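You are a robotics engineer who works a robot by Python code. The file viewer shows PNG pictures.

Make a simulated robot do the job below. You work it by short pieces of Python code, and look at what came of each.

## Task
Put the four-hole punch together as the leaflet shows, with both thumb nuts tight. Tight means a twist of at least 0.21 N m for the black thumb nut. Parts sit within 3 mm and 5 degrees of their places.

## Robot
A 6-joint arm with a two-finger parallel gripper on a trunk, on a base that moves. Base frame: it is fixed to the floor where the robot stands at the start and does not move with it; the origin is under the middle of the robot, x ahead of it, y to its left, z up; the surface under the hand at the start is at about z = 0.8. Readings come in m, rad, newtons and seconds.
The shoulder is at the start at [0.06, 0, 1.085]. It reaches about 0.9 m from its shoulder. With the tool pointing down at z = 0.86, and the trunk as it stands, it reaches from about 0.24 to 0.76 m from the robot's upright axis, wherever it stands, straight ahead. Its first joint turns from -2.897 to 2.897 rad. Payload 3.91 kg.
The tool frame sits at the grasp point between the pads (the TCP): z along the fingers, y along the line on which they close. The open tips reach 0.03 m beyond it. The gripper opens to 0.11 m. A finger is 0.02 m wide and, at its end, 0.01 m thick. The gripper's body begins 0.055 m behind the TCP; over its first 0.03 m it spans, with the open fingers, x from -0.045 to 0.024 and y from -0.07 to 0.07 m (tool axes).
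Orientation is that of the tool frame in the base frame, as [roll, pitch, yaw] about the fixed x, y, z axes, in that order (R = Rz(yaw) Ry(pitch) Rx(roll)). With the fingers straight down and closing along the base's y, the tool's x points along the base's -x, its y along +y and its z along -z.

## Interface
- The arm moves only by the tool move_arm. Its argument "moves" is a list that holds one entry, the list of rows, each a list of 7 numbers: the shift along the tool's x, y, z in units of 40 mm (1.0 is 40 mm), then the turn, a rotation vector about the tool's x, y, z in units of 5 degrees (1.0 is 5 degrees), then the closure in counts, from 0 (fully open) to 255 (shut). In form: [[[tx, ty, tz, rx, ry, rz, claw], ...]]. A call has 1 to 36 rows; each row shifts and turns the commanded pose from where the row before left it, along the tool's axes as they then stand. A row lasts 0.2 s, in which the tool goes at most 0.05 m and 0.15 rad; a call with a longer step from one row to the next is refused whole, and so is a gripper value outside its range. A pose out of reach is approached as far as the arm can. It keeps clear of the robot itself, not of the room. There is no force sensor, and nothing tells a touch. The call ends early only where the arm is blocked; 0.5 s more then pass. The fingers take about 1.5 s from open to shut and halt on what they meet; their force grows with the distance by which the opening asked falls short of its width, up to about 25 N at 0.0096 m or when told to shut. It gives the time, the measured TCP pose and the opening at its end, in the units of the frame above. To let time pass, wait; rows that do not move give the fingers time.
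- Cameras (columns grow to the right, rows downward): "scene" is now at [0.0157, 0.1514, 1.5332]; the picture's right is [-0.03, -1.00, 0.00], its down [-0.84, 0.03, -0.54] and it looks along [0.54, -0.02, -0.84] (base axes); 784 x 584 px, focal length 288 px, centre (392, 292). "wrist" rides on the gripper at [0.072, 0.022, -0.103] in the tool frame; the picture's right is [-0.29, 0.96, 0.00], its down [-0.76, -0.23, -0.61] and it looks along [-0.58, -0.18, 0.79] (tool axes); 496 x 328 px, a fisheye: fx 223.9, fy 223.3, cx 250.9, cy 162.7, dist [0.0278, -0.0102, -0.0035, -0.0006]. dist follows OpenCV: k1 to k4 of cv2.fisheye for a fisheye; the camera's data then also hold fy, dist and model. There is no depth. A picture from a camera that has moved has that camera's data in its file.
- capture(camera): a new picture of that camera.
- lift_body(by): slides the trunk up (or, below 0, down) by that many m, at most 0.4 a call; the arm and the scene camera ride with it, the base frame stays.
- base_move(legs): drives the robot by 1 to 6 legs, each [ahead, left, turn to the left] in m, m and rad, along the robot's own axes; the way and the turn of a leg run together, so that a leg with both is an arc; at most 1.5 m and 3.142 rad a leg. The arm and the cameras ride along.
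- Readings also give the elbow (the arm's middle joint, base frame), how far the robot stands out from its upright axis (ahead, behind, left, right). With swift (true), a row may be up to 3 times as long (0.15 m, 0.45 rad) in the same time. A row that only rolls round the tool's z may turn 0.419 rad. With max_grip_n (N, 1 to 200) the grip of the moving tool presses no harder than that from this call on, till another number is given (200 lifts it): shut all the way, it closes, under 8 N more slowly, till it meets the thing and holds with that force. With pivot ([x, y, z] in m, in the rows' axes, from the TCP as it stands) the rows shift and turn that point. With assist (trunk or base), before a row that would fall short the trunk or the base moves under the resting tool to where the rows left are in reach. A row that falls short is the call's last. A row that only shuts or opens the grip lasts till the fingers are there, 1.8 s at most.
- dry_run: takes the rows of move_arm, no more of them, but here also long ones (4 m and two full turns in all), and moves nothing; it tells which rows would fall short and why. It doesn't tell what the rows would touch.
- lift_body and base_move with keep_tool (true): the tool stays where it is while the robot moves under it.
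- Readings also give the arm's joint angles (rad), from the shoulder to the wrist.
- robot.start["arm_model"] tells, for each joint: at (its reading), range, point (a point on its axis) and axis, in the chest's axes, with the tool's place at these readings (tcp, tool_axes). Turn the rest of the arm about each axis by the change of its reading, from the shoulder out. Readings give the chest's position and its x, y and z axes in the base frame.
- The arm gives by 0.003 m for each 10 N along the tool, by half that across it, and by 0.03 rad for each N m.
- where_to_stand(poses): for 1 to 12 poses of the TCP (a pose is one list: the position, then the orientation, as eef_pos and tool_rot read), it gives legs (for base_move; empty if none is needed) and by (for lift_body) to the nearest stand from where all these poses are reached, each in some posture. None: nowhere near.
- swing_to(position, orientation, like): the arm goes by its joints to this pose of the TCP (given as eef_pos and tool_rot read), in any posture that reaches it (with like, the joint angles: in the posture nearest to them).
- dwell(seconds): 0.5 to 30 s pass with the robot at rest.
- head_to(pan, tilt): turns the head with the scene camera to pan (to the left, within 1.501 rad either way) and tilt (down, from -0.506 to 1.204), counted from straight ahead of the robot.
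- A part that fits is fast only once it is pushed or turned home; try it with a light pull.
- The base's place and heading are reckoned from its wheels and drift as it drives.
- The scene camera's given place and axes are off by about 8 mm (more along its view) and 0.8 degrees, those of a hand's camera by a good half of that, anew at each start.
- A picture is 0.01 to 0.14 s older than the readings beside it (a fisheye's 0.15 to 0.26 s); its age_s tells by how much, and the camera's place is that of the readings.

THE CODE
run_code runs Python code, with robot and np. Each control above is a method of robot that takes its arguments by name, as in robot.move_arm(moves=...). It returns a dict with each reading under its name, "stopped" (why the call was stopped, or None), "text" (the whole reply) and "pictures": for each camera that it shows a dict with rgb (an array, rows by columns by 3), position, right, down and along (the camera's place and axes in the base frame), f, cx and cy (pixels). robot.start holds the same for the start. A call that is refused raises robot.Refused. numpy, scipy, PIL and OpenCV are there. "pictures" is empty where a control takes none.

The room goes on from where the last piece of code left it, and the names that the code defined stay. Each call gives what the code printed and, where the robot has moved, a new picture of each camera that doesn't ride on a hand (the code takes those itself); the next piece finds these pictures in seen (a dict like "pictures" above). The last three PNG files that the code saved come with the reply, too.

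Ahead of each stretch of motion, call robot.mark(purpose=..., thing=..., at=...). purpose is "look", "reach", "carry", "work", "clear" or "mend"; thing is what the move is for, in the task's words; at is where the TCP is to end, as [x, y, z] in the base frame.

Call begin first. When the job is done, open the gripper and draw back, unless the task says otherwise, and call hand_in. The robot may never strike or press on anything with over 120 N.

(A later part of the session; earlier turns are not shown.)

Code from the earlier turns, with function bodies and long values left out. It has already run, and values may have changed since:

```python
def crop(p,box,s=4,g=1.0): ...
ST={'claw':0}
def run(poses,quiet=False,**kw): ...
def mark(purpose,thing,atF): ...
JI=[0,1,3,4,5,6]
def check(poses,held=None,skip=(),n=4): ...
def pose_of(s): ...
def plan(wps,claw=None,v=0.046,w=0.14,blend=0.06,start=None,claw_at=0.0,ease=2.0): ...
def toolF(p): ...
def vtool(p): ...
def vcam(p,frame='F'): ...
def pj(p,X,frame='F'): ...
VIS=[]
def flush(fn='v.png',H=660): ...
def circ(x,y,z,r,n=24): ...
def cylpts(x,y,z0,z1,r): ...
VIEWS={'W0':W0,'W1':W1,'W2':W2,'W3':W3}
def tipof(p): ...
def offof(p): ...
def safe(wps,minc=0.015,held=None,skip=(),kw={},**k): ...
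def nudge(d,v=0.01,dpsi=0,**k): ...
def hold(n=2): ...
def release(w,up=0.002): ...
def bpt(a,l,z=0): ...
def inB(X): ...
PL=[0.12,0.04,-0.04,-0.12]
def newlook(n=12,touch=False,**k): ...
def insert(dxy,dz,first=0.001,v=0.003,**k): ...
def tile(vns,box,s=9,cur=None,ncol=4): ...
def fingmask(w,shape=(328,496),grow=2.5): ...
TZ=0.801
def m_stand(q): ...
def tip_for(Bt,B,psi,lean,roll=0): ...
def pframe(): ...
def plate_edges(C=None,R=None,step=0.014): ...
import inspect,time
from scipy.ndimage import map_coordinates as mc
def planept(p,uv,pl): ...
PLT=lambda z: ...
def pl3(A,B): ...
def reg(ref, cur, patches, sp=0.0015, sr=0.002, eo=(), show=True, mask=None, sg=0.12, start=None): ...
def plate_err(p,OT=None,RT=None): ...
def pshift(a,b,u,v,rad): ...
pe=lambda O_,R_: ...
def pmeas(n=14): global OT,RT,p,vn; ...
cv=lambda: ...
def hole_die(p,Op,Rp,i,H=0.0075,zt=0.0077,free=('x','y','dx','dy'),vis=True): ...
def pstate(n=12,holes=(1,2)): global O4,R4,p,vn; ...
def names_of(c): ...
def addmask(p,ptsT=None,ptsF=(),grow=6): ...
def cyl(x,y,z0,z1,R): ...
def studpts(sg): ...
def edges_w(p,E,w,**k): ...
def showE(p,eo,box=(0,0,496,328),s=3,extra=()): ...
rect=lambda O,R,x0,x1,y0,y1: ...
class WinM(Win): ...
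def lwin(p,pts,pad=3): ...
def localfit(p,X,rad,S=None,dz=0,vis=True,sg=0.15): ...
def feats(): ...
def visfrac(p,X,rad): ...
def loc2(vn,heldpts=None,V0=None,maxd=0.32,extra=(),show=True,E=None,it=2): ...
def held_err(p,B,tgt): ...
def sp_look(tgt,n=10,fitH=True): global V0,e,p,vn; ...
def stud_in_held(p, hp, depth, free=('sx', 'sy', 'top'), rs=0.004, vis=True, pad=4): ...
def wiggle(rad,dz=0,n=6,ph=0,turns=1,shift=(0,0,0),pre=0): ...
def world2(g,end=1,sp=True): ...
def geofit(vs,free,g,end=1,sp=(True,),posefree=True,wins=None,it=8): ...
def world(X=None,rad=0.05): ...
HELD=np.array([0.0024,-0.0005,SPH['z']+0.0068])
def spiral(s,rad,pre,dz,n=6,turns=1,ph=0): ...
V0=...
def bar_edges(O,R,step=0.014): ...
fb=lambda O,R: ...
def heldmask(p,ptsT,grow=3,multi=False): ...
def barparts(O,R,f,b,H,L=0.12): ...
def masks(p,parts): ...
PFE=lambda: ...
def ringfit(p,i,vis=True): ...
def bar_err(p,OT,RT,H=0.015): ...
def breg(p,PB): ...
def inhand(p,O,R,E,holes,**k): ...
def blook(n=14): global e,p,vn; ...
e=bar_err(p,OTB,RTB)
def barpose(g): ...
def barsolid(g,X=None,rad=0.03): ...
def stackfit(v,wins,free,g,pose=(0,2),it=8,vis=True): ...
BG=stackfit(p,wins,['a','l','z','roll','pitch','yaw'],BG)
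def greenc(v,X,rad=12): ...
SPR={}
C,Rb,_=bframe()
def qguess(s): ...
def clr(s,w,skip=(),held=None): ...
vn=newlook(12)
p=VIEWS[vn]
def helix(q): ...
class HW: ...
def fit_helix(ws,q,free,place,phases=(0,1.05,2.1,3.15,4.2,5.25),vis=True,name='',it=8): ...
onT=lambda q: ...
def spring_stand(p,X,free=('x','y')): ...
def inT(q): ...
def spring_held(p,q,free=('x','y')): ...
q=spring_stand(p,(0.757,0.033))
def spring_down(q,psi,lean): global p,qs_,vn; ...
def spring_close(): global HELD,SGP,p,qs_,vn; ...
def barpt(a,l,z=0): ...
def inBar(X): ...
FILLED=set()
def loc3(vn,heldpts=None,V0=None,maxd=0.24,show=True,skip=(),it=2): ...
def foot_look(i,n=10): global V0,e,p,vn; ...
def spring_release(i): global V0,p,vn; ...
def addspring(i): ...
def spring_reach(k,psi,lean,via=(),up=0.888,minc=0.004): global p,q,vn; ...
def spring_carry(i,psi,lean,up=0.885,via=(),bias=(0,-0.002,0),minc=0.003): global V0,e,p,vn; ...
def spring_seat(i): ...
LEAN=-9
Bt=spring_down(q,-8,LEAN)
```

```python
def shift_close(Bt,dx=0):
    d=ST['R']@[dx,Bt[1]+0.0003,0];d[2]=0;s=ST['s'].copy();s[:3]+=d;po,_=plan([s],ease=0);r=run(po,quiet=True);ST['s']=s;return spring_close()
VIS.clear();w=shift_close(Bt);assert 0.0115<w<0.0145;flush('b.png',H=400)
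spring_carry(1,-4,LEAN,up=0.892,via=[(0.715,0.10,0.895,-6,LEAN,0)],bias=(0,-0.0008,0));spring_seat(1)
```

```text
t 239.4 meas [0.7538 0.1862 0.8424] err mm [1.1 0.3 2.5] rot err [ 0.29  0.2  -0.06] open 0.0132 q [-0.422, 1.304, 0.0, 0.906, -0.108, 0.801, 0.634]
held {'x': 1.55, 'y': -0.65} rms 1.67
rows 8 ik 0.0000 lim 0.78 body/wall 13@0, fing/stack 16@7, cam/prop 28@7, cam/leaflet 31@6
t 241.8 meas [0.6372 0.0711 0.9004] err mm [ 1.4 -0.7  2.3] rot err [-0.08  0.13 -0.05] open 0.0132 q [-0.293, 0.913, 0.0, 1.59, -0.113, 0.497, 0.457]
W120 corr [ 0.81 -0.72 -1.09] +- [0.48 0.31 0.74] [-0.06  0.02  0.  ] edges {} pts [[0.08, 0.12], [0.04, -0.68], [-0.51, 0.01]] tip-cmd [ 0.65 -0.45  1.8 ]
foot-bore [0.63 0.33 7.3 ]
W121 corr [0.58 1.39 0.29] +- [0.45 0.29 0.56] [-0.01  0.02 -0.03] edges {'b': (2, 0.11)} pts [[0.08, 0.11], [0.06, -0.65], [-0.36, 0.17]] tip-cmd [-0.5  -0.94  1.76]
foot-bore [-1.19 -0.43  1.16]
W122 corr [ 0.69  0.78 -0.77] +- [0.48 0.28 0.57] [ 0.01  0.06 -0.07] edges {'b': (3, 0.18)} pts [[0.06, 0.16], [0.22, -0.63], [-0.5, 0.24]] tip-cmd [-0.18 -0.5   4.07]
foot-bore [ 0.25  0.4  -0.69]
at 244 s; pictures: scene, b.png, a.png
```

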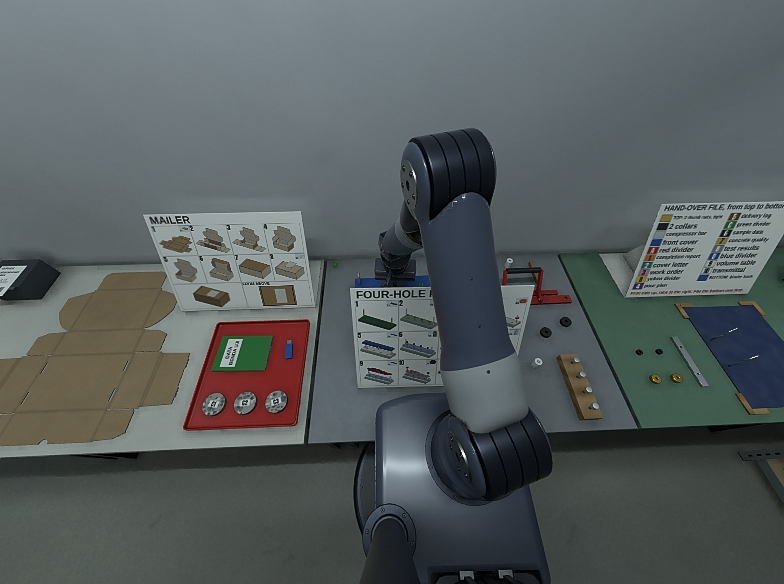

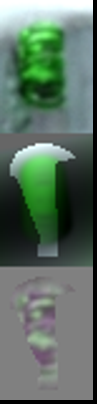

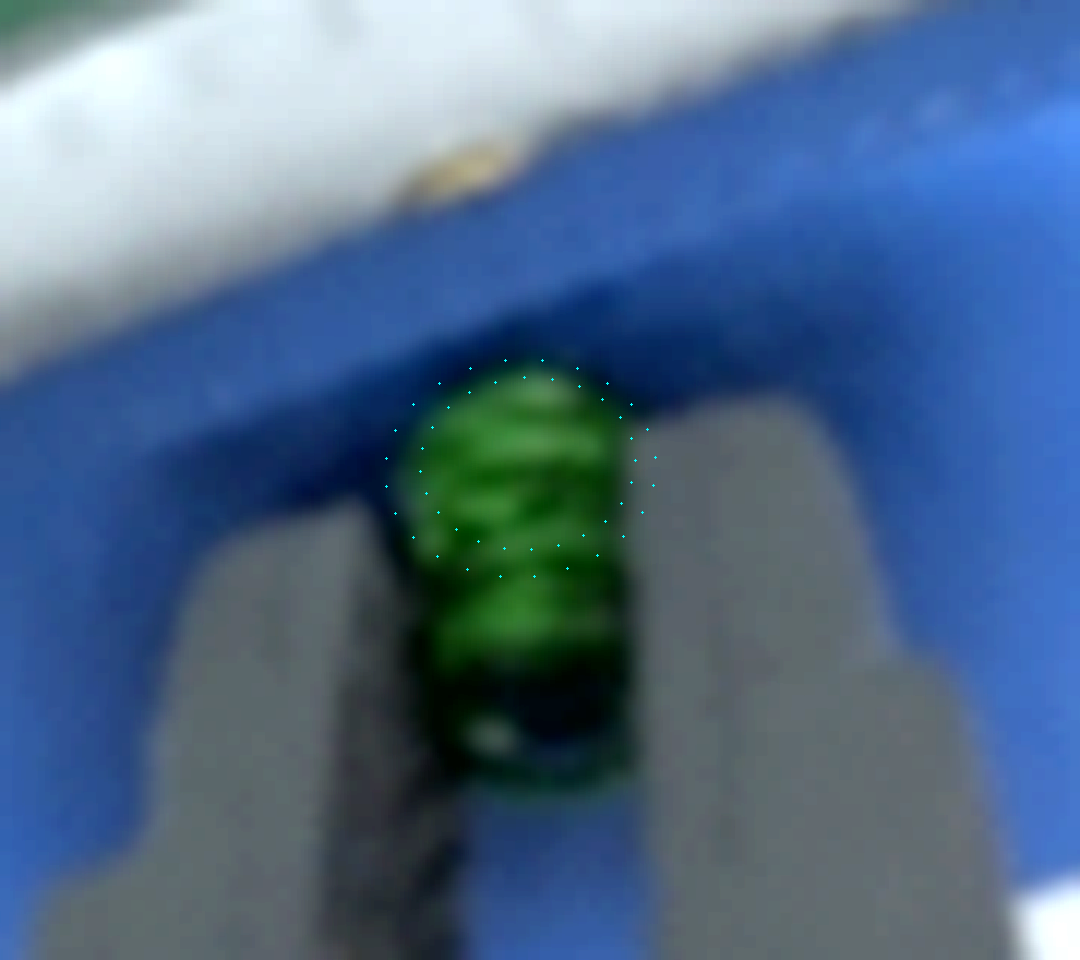

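```python
tile(['W120','W121','W122'],(225,100,275,160),9,ncol=3).save('a.png')
def barsolid(g,X=None,rad=0.03):
    O,R=barpose(g);L=(X-O)@R if X is not None else None;hs=[]
    for l in PL:
        if L is None or np.hypot(L[0],L[1]-l)<rad: hs+=[('c',0,l,-0.003,1,0.0079),('c',0,l,-1,1,0.0034)]
    return (('b',-g.get('f',0.011),g.get('b',0.0478),-0.165,0.165,-g['H'],0),hs,O,R)
def autowins(v,skip=(),maxd=0.21,nmax=12):
    c=[(bpt(0,PL[i],0.032),0.008,0) for i in range(4) if i not in skip]
    c+=[(bpt(a,l,z),rad,dz) for l in np.arange(-0.13,0.14,0.052) for a,z,rad,dz in ((-0.012,0.032,0.004,0.02),(-0.034,0.003,0.009,0.018),(0.047,0.032,0.004,0))]
    c+=[(bpt(a,0.164*sg,z),0.007,dz) for sg in (1,-1) for a,z,dz in ((-0.036,0,0.018),(-0.009,0.032,0.017))]
    o=vcam(v)[0];c=[w for w in c if np.linalg.norm(w[0]-o)<maxd and visfrac(v,w[0],w[1]*1.2)>0.97 and all(np.hypot(*(inB(w[0])[:2]-[0,PL[i]]))>0.024 for i in skip)]
    return sorted(c,key=lambda w:np.linalg.norm(w[0]-o))[:nmax]
def multistack(items,free,g,it=5):
    base=[vtool(v) for v,_ in items];W=[[(lwin(v,np.vstack([circ(*X,rad),circ(X[0],X[1],X[2]-dz,rad)]),pad=2),X) for X,rad,dz in ws] for v,ws in items];nf=len(free)
    def fv(k,xg,xp):
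        q=dict(g);q.update(zip(free,xg));items[k][0]['tool']=(base[k][0]+xp,base[k][1]);return np.concatenate([w.res(world(X,0.03)+[barsolid(q,X)],1.15) for w,X in W[k]])
    xg=np.array([g[k] for k in free],float);xp=np.zeros((len(items),3));sg=np.array([0.002 if k=='roll' else 0.0006 if k in('pitch','yaw') else 0.00015 for k in free])
    for _ in range(it):
        Js=[];rs=[]
        for k in range(len(items)):
            r0=fv(k,xg,xp[k]);J=np.zeros((len(r0),nf+3*len(items)))
            for j in range(nf): d=np.eye(nf)[j]*sg[j];J[:,j]=(fv(k,xg+d,xp[k])-fv(k,xg-d,xp[k]))/2
            for j in range(3): d=np.eye(3)[j]*0.00015;J[:,nf+3*k+j]=(fv(k,xg,xp[k]+d)-fv(k,xg,xp[k]-d))/2
            Js.append(J);rs.append(r0)
        J=np.vstack(Js);r_=np.concatenate(rs);dx=-np.linalg.solve(J.T@J+1e-3*np.eye(J.shape[1]),J.T@r_);dx*=min(1,8/np.abs(dx).max());xg+=dx[:nf]*sg;xp+=dx[nf:].reshape(-1,3)*0.00015
        if np.abs(dx).max()<0.3: break
    for k in range(len(items)): fv(k,xg,xp[k])
    if nf: print({k:round(float(np.degrees(t) if k in('roll','pitch','yaw') else t*1000),2) for k,t in zip(free,xg)},(xp*1000).round(2).tolist(),'rms %.2f'%np.sqrt(np.mean(r_**2)))
    q=dict(g);q.update(zip(free,xg));return q,xp,np.sqrt(np.mean(r_**2))
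t0=time.time();BG.update(f=0.011,b=0.0478)
v=VIEWS['W102'];v.pop('hm',None);v['vm']=fingmask(v['w'])
items=[(v,[(bpt(0.05,l,0.028),0.007,0) for l in (-0.075,0.05)]+[(bpt(-0.011,l,0.03),0.005,0) for l in (-0.065,)]+[(bpt(-0.033,l,0.004),0.011,0) for l in (-0.065,)]+[(bpt(0,l,0.03),0.008,0) for l in (-0.04,0.04)])]
items+=[(VIEWS['W106'],autowins(VIEWS['W106'],(3,),0.24)),(VIEWS['W113'],autowins(VIEWS['W113'],(2,3),0.24)),(VIEWS['W120'],autowins(VIEWS['W120'],(1,2,3),0.24))]
print([len(w) for _,w in items]);BG2,_,_=multistack(items,['a','l','z','H','yaw','f','b'],BG);print(time.time()-t0)
```

```text
[6, 12, 12, 12]
{'a': -1.25, 'l': 0.68, 'z': 30.85, 'H': 17.74, 'yaw': 0.14, 'f': 10.79, 'b': 48.15} [[-0.05, -0.56, -0.8], [0.11, 0.03, -1.0], [-0.04, 0.04, -1.08], [-0.69, -0.23, -0.39]] rms 1.14
144.6373999118805
at 244 s; pictures: a.png
```

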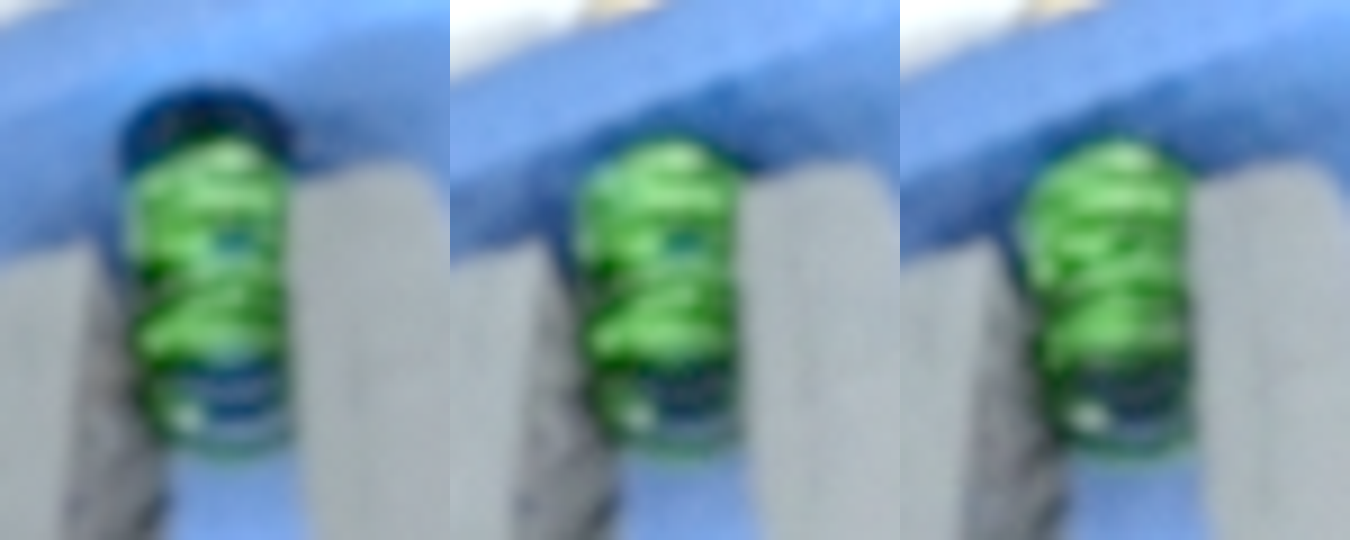

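```python
BG=BG2
def loc4(vn,heldpts=None,V0=None,skip=(),nmax=10,maxd=0.24,it=4,parts=None,show=True):
    p=VIEWS[vn];P,Q=toolF(p)
    if V0 is not None: p['tool']=(P+V0[:3],Q)
    if parts is not None: heldmask(p,parts,3,True)
    elif heldpts is not None: heldmask(p,heldpts)
    p['vm']=fingmask(p['w'])&p.get('hm',True);ws=autowins(p,set(skip)|FILLED,maxd,30)
    ends=[w for w in ws if abs(abs(inB(w[0])[1])-0.164)<1e-3 or abs(inB(w[0])[0])<1e-4];rest=[w for w in ws if not any(w is k for k in ends)]
    ws=ends[:4]+rest[:nmax-min(4,len(ends))]
    _,xp,rms=multistack([(p,ws)],[],BG,it=it);p['V']=np.r_[vtool(p)[0]-P,0,0,0]
    if show: print(vn,'corr',(p['V'][:3]*1000).round(2),'n',len(ws),len(ends),'rms %.2f'%rms,'tip-cmd',(offof(p)*1000).round(2))
    return p['V']
t0=time.time()
for k in ('W108','W115','W120','W121','W122'):
    v=VIEWS[k];loc4(k,None,None,skip=(1,) if int(k[1:])>=120 else ());P,Q=vtool(v)
    if int(k[1:])>=120: print((inBar(P+Q@HELD)-[0,PL[1],0])*1000)
print(time.time()-t0)
```

```text
W108 corr [ 0.14 -0.74 -1.32] n 10 3 rms 1.18 tip-cmd [-0.63 -1.45 -0.31]
W115 corr [ 0.09  0.17 -1.19] n 10 4 rms 1.14 tip-cmd [-1.3  -1.36  0.13]
W120 corr [ 0.22 -0.83 -1.62] n 10 3 rms 1.22 tip-cmd [ 0.06 -0.57  1.27]
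[0.3843 0.4169 7.421 ]
W121 corr [ 0.17  1.43 -0.49] n 10 3 rms 1.22 tip-cmd [-0.91 -0.9   0.98]
[-1.252  -0.1914  1.026 ]
W122 corr [ 0.08  0.62 -1.2 ] n 10 3 rms 1.28 tip-cmd [-0.79 -0.66  3.64]
[-0.0284  0.4444 -0.47  ]
43.64183855056763
at 244 s; pictures: none, as the robot has not moved
```

```python
def foot_look(i,n=10):
    global vn,p,V0,e
    vn=newlook(n);p=VIEWS[vn];V0=loc4(vn,SGP,V0,skip=(i,));P,Q=vtool(p);e=inBar(P+Q@HELD)-[0.0006,PL[i],0];print('foot-bore',(e*1000).round(2))
    O,R=inT(qs_);showE(p,[],(205,85,295,165),12,[circ(*barpt(0,PL[i]),0.0079),P+(O+circ(0,0,0,0.0063)@R.T)@Q.T]).save('a.png')
s=ST['s'].copy();s[:3]+=Rb@[0.0009,-0.0004,0.0025];s2=s.copy();s2[2]-=0.0015;s3=s.copy();s3[2]-=0.003
r=run([(*pose_of(t),255) for t in (s,s,s2,s3,s3)],quiet=True);ST['s']=s3;V0=VIEWS['W122']['V'];foot_look(1)
```

```text
W123 corr [-0.42  0.79 -0.9 ] n 10 3 rms 1.29 tip-cmd [-1.05 -1.65  1.15]
foot-bore [-0.01 -0.93 -3.47]
at 246 s; pictures: scene, a.png
```

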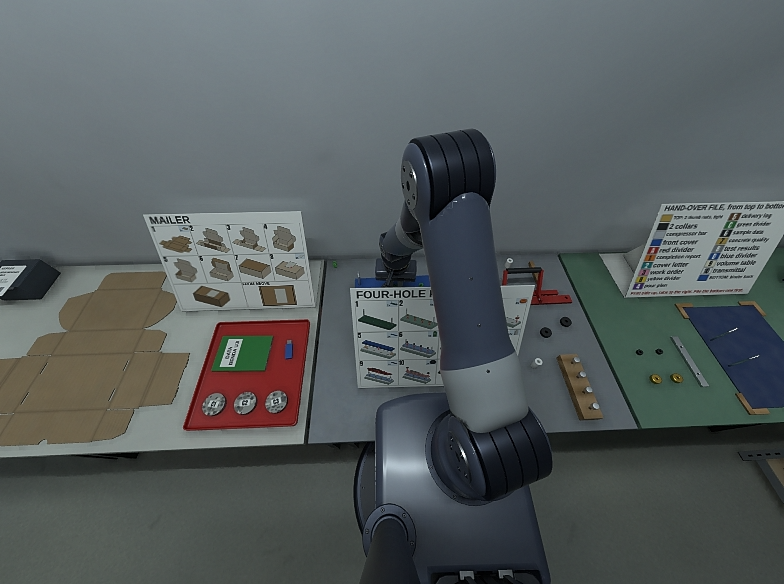

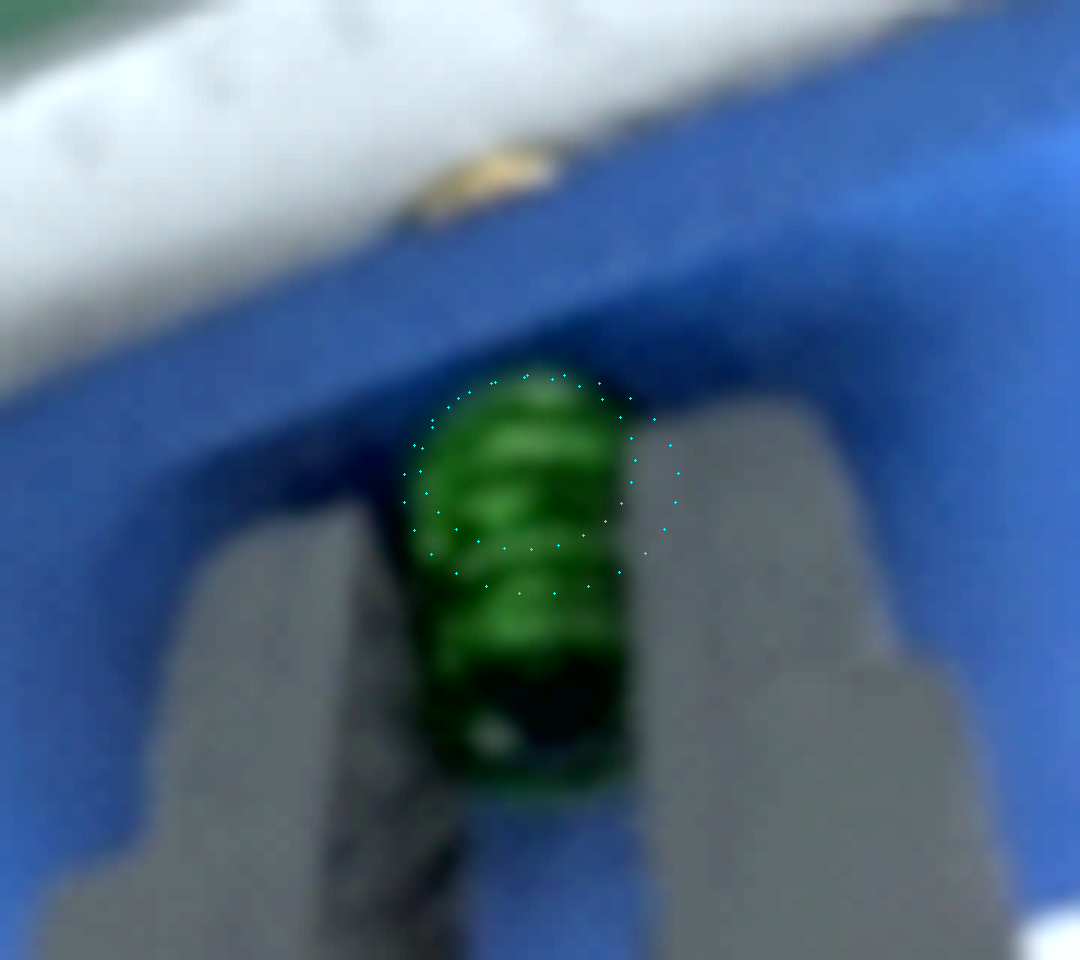

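```python
def spring_release(i):
    global vn,p,V0
    mark('clear','green spring',barpt(0,PL[i],0.07))
    r=release(0.028,up=0);run(hold(1),quiet=True);FILLED.add(i);addspring(i)
    vn=newlook(10);p=VIEWS[vn];V0=loc4(vn,None,V0,show=False)
    showE(p,[],(205,85,295,165),10,[circ(*barpt(0,PL[i]),0.0079),circ(*barpt(0,PL[i],0.02),0.0068)]).save('b.png')
spring_release(1)
crop(VIEWS['W118'],(300,0,496,200),6,0.7).save('a.png')
for k in ('W103','W110','W117','W118'):
    v=VIEWS[k];g=np.log(v['rgbf'].astype(float)+4).mean(-1);out=[]
    for l in (-0.08,-0.06,0.07,0.09):
        l0=tipof(v)[1]+l;aa=np.arange(0.80,0.835,0.0005);u=pj(v,np.c_[aa,aa*0+l0,aa*0+TZ]);pr=mc(g,[u[:,1],u[:,0]],order=1);out.append(round(float(aa[np.argmin(pr)]),4))
    print(k,'wall foot',out)
q=SPR[4]
for lean in (-14,-18,-22,-26,-30):
    row=[(clr((q['x'],q['y'],0.8125,psi,lean),0.028),psi) for psi in range(0,51,5)];b=max(row,key=lambda t:t[0][0])
    print(lean,b[1],[(k,o,round(d*1000)) for d,k,o in b[0][1]],b[0][2][JI].round(2))
```

```text
W103 wall foot [0.817, 0.8345, 0.8135, 0.813]
W110 wall foot [0.834, 0.8295, 0.8125, 0.8125]
W117 wall foot [0.8345, 0.828, 0.812, 0.811]
W118 wall foot [0.8285, 0.8195, 0.8095, 0.81]
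-14 10 [('body', 'wall', 3), ('body', 'mailer', 4)] [-0.54  1.4   0.71 -0.12  0.81  0.44]
-18 15 [('body', 'wall', 5), ('body', 'mailer', 10)] [-0.54  1.36  0.81 -0.14  0.67  0.37]
-22 15 [('body', 'mailer', 10), ('body', 'wall', 11)] [-0.55  1.34  0.89 -0.2   0.56  0.43]
-26 20 [('body', 'wall', 12), ('body', 'mailer', 14)] [-0.54  1.31  0.97 -0.2   0.42  0.36]
-30 20 [('body', 'mailer', 13), ('body', 'wall', 19)] [-0.54  1.3   1.03 -0.32  0.31  0.48]
at 246 s; pictures: scene, b.png, a.png
```

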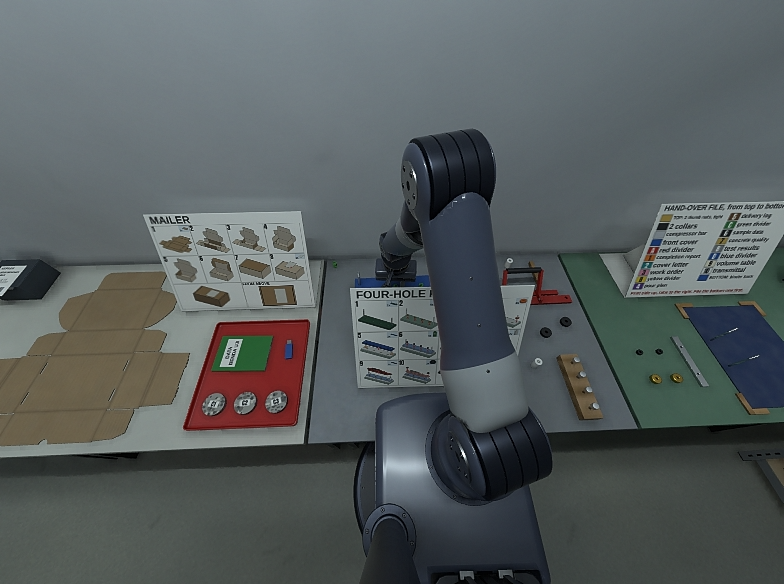

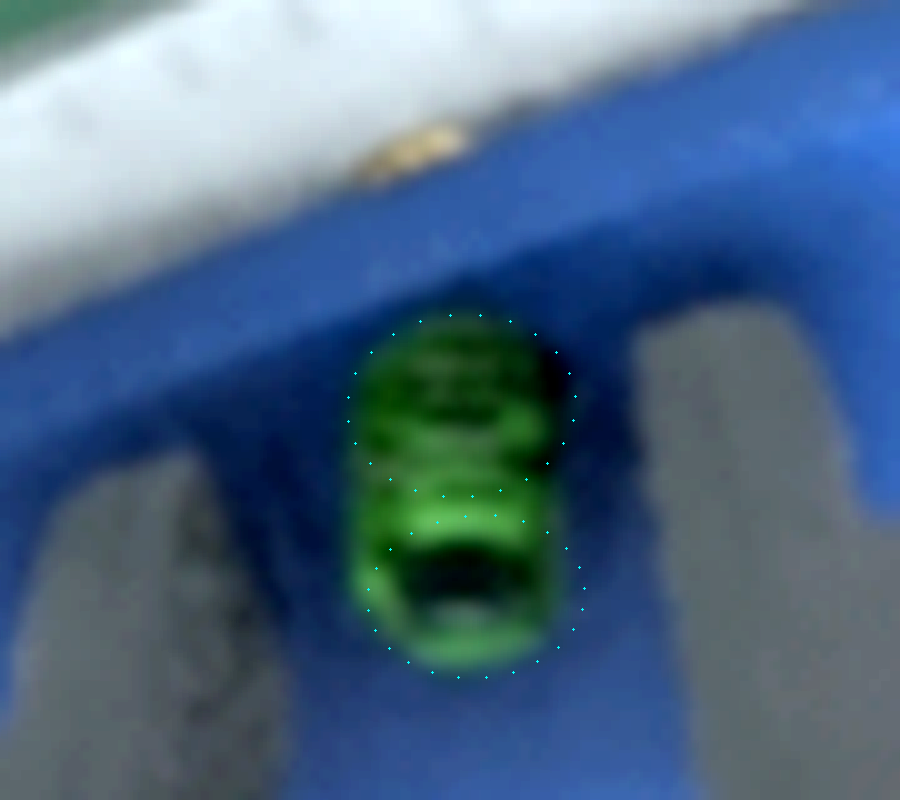

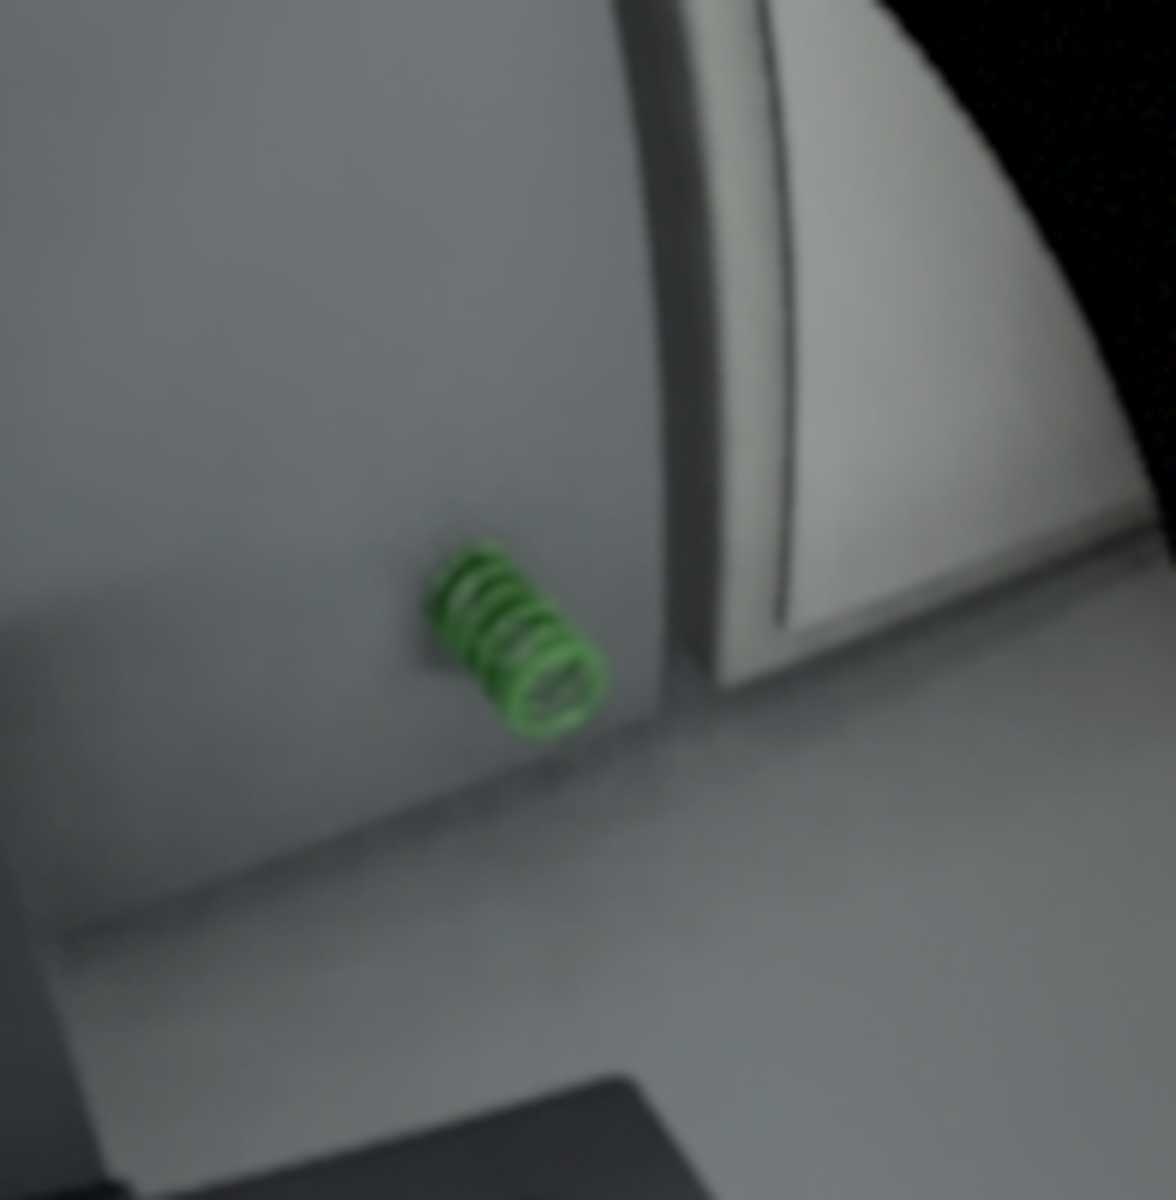

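```python
LEAN=-25;q=SPR[4];s0=ST['s'].copy();PS4=19
wps=[(s0[0],s0[1],0.892,s0[3],s0[4],0),(0.735,0.125,0.90,8,-16,0),(0.765,0.235,0.875,PS4,LEAN,0),(q['x']-0.001,q['y']-0.001,0.857,PS4,LEAN,0),(q['x']-0.001,q['y']-0.001,0.836,PS4,LEAN,0)]
poses,_=plan(wps,blend=0.02,v=0.035);check(poses,n=7)
mark('reach','green spring',(q['x'],q['y'],0.84))
r=safe(wps,minc=0.005,blend=0.02,v=0.035);run(hold(1),quiet=True)
vn=newlook(12);p=VIEWS[vn];VIS.clear();q=spring_stand(p,(q['x'],q['y']));print(tipof(p),offof(p));flush(H=400)
crop(p,(0,0,496,328),3,0.8).save('a.png')
```

```text
rows 11 ik err 0.0000 limit margin [2.32 0.79 0.94 2.67 1.44 2.54] |  fing/spr1 5@0, body/mailer 6@9, body/wall 13@10, fing/stack 18@0, fing/wall 21@10, cam/prop 30@0, flange/mailer 31@10
rows 11 ik 0.0000 lim 0.79 fing/spr1 5@0, body/mailer 6@9, body/wall 13@10, fing/stack 18@0
t 249.1 meas [0.7606 0.2713 0.8636] err mm [ 0.4 -0.6  0.4] rot err [ 0.12 -0.24  0.01] open 0.0277 q [-0.538, 1.264, 0.0, 0.984, -0.185, 0.468, 0.349]
spring {'x': 773.64, 'y': 275.92} rms 1.60
[0.7721 0.2756 0.8359] [-0.0001 -0.0004 -0.0001]
at 249 s; pictures: scene, v.png, a.png
```

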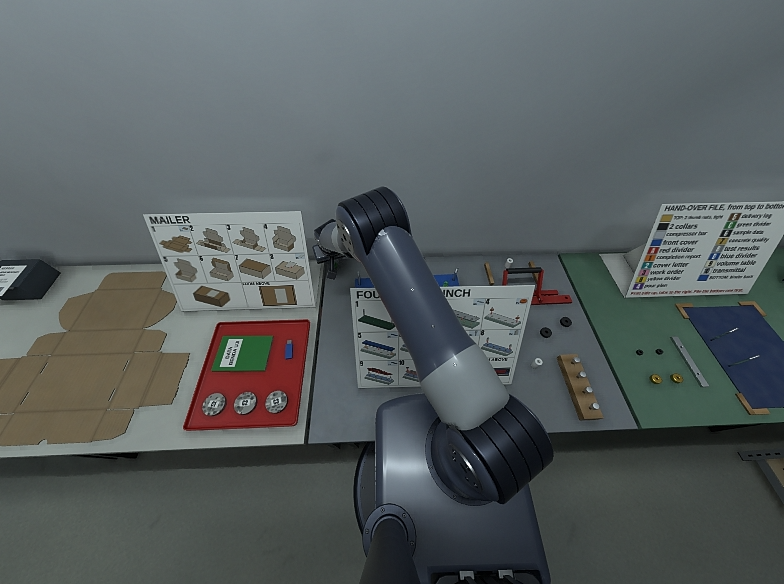

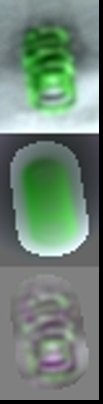

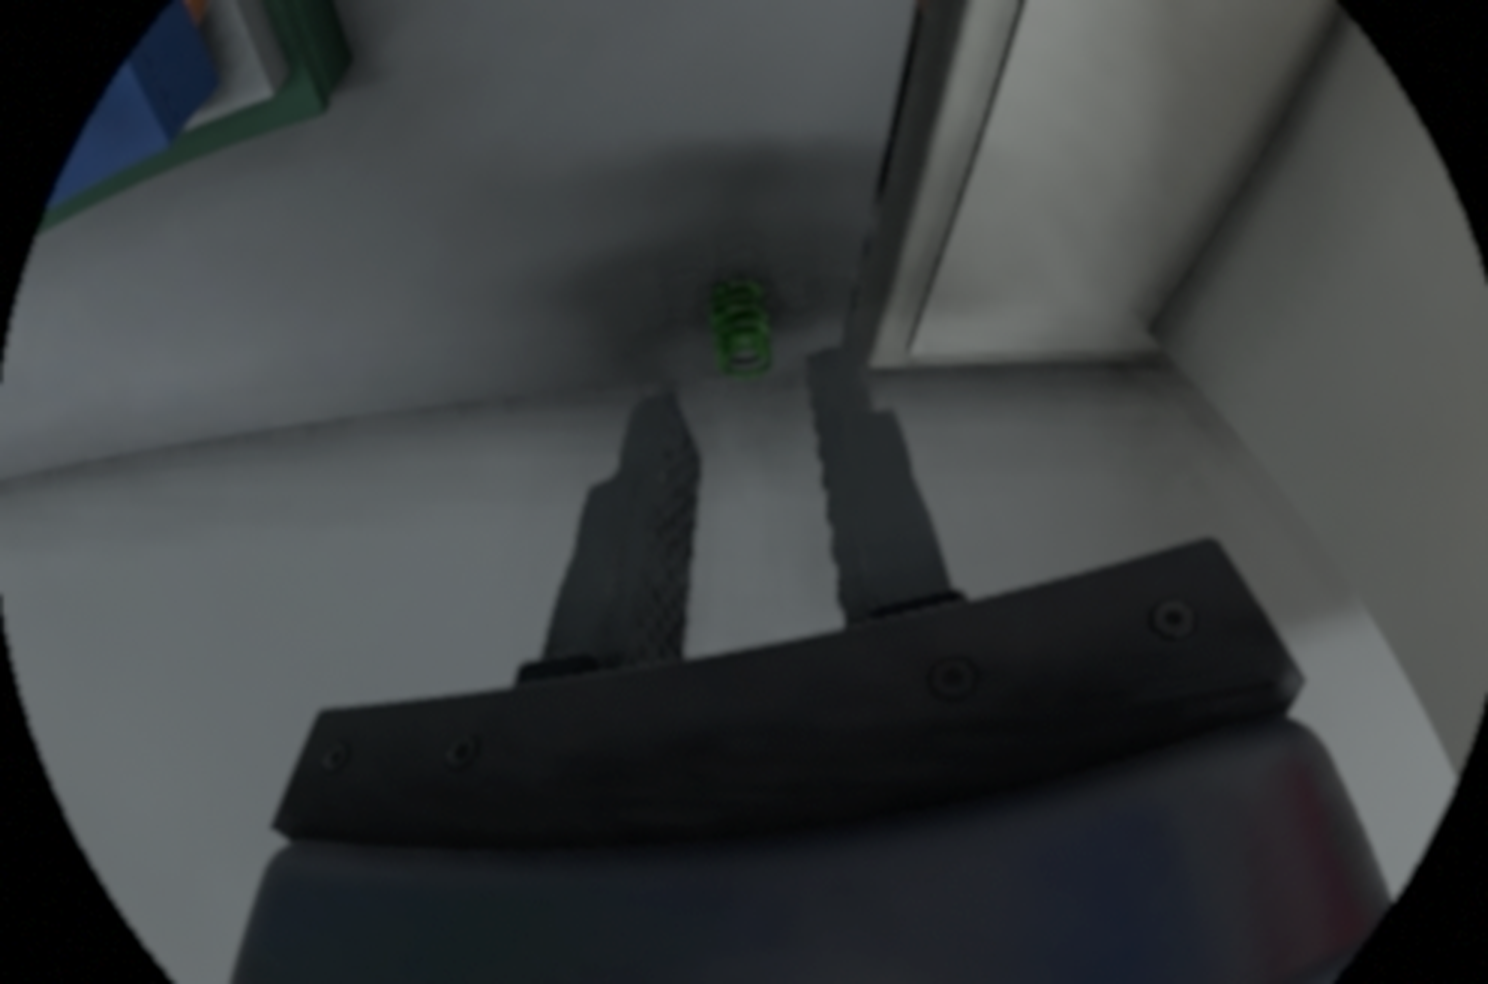

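```python
Bt=spring_down(q,PS4,LEAN);crop(p,(150,60,350,230),5,0.8).save('a.png')
if abs(Bt[0]-0.005)<0.004 and abs(Bt[1])<0.004 and 0.037<Bt[2]<0.044: w=spring_close() if abs(Bt[1])<0.002 else shift_close(Bt)
flush(H=400)
for psi in (55,70,85): print(psi,clr(tip_for(barpt(0,PL[0],-0.003),HELD,psi,LEAN),0.028,skip=(('fing','stack'),))[1])
```

```text
rows 3 ik 0.0000 lim 0.74 body/mailer 9@0, body/wall 11@2, fing/wall 20@2, fing/mailerfoot 20@2
t 250.5 meas [0.761  0.2709 0.8402] err mm [-0.7 -1.3  0.5] rot err [0.02 0.03 0.19] open 0.0277 q [-0.536, 1.312, 0.0, 0.958, -0.192, 0.449, 0.356]
spring {'x': 773.5, 'y': 275.37} rms 1.60
spring foot in tool [ 4.7   0.37 41.52] tip [0.773  0.2748 0.8134]
t 252.6 meas [0.7607 0.2714 0.8403] err mm [-1.1 -0.8  0.6] rot err [-0.08 -0.01  0.13] open 0.0131 q [-0.536, 1.312, 0.0, 0.958, -0.194, 0.449, 0.358]
held {'x': 4.67, 'y': 0.36} rms 1.51
55 [(np.float64(0.015831338860164548), 'cam', 'prop'), (np.float64(0.02165738567518772), 'wrist', 'leaflet')]
70 [(np.float64(0.02402445707613486), 'fing', 'studL'), (np.float64(0.040624154066639405), 'fing', 'spr1')]
85 [(np.float64(0.019867363126023253), 'fing', 'studL'), (np.float64(0.04652560502163838), 'fing', 'spr1')]
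at 253 s; pictures: scene, a.png, v.png
```

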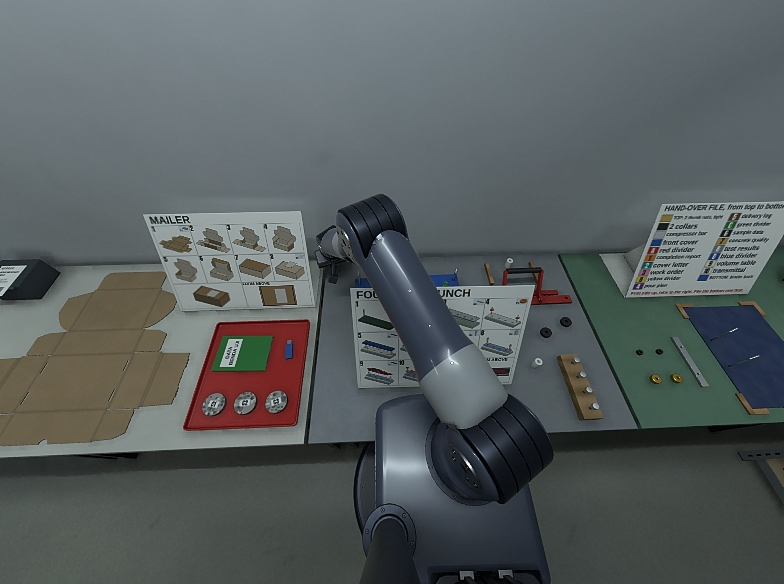

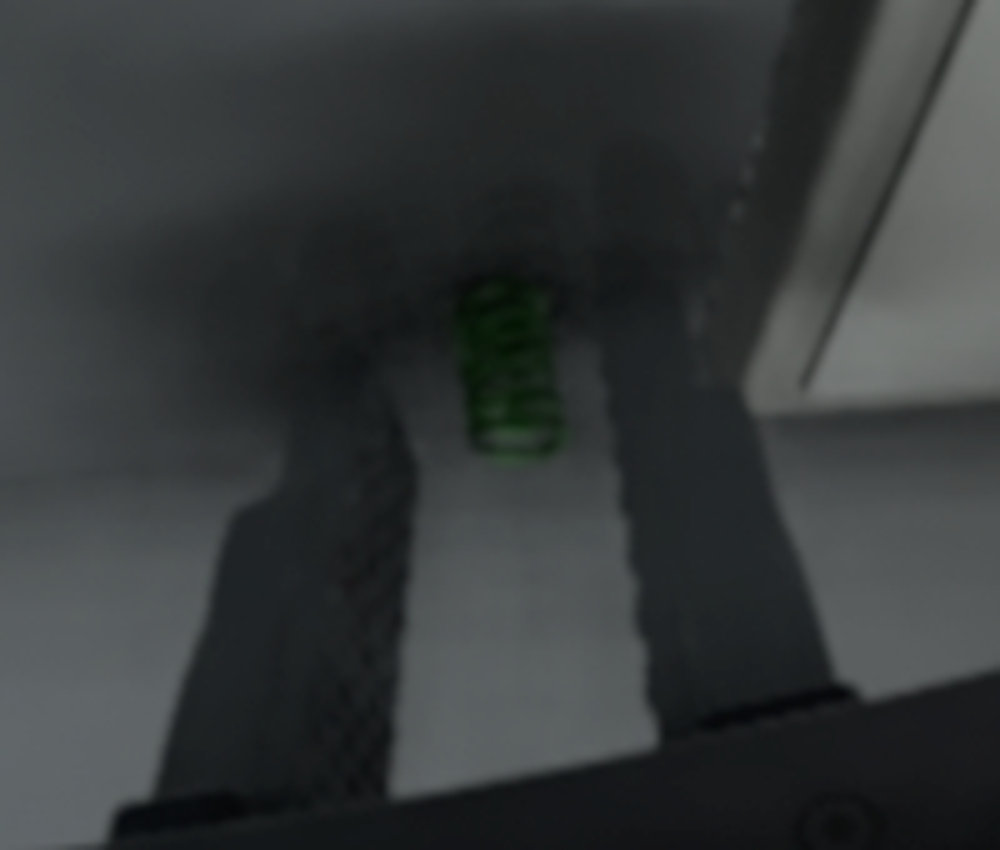

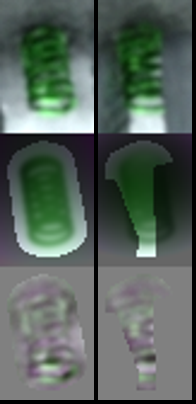

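```python
HELD[1]=-0.0004;qs_['y']=-0.0004;O,R=inT(qs_);SGP=O+cylpts(0,0,0,0.023,0.0066)@R.T
s0=ST['s'].copy();PP=70;s=tip_for(barpt(0.0004,PL[0],0.0065),HELD,PP,LEAN)
wps=[(s0[0]-0.001,s0[1]-0.002,0.845,PS4,LEAN,0),(0.755,0.225,0.90,24,LEAN,0),(0.70,0.175,0.955,48,LEAN,0),(s[0],s[1],0.935,PP,LEAN,0),s]
mark('carry','green spring',barpt(0,PL[0],0.04))
r=safe(wps,minc=0.004,held=SGP,blend=0.025,v=0.038,skip=(('held','stack'),));run(hold(1),quiet=True)
vn=newlook(12);p=VIEWS[vn];V0=loc3(vn,SGP,skip=(0,),V0=np.array([0.0005,0,-0.001]));V0=loc4(vn,SGP,V0,skip=(0,));P,Q=vtool(p);e=inBar(P+Q@HELD)-[0,PL[0],0];print('foot-bore',(e*1000).round(2))
showE(p,[],(100,20,400,230),5,[circ(*barpt(0,PL[0]),0.0079),P+(O+circ(0,0,0,0.0063)@R.T)@Q.T,rect(*barpose(BG),-0.0108,0.0481,-0.165,0.165)]).save('a.png')
```

```text
rows 12 ik 0.0000 lim 0.77 body/mailer 11@0, body/wall 12@0, fing/stack 14@11, held/studL 19@8
t 255.8 meas [0.6331 0.1353 0.8978] err mm [ 0.9 -2.1  1. ] rot err [ 0.24  0.05 -0.23] open 0.0131 q [-0.25, 0.948, 0.0, 1.611, 0.873, 0.48, -1.733]
W128 corr [-0.37 -0.04 -0.42] +- [1.87 2.5  1.71] [-0.13 -0.    0.11] edges {'b': (7, 0.16)} pts [] tip-cmd [-0.77 -2.28  0.4 ]
W128 corr [ 0.73 -1.01 -0.85] n 6 1 rms 0.83 tip-cmd [ 0.36 -3.2  -0.  ]
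foot-bore [ 0.59 -3.11  6.5 ]
at 256 s; pictures: scene, a.png
```

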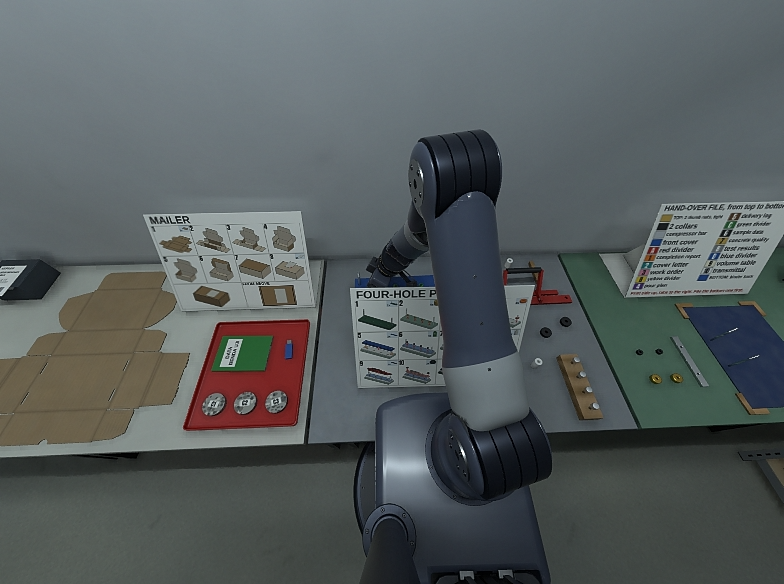

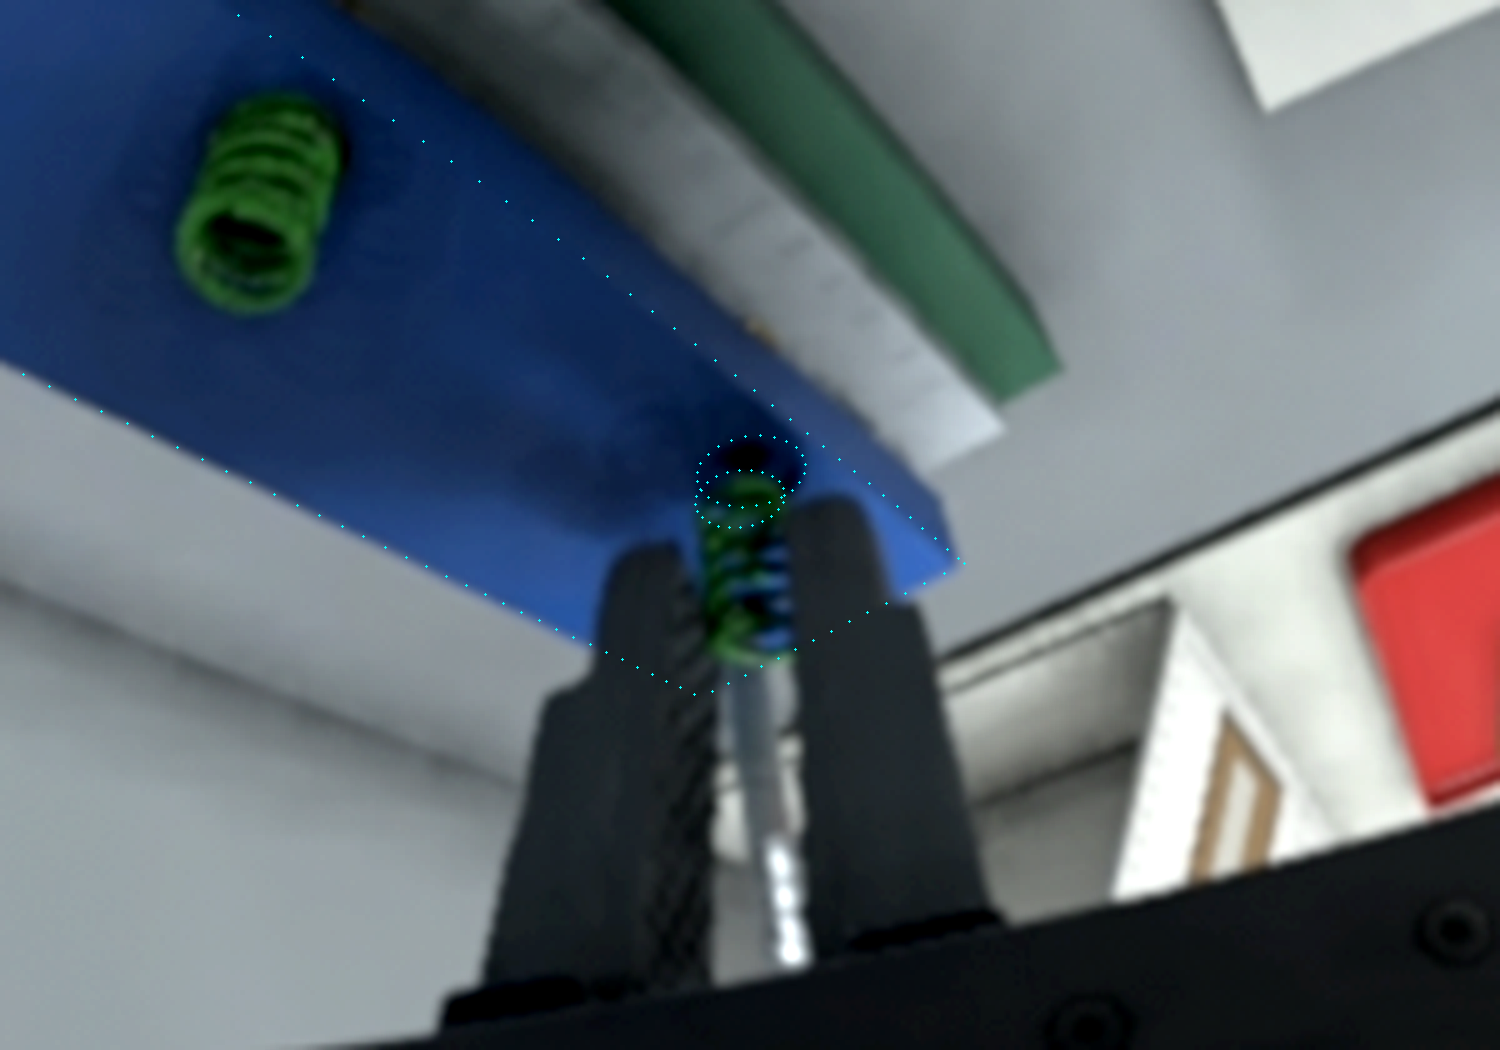

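```python
import inspect
mark('carry','green spring',barpt(0,PL[0],0.01))
nudge(Rb@[-e[0]-0.0003,-e[1]*0.9,0.0016-e[2]],v=0.006,quiet=True);run(hold(1),quiet=True);foot_look(0)
```

```text
W129 corr [ 0.12  0.62 -2.82] n 6 1 rms 0.81 tip-cmd [ 0.4  -1.3   0.04]
foot-bore [-0.77  1.56  1.64]
at 257 s; pictures: scene, a.png
```

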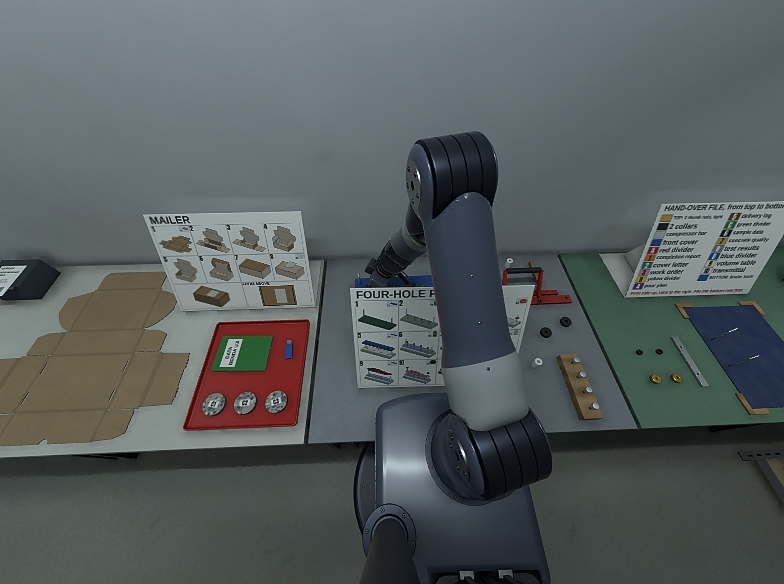

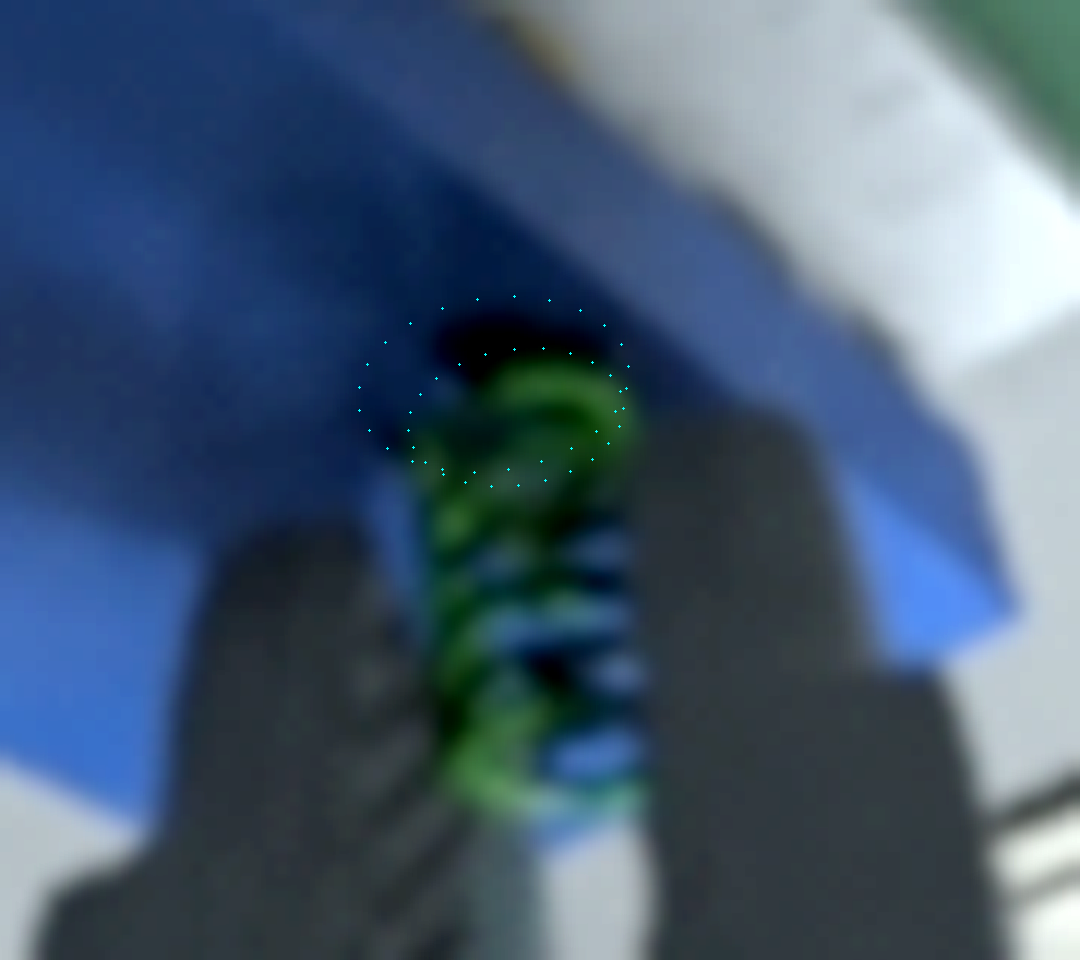

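```python
from PIL import Image
im=p['rgb'].astype(float)
c=im[95:150,220:285]
g=np.clip((c[...,2]-10)/(110-10),0,1)**0.8*255
Image.fromarray(g.astype(np.uint8)).resize((65*14,55*14),Image.BICUBIC).save('b.png')
Image.fromarray(np.clip(im,0,255).astype(np.uint8)).resize((992,656),Image.BICUBIC).save('c.png')
```

```text
at 257 s; pictures: b.png, c.png
```

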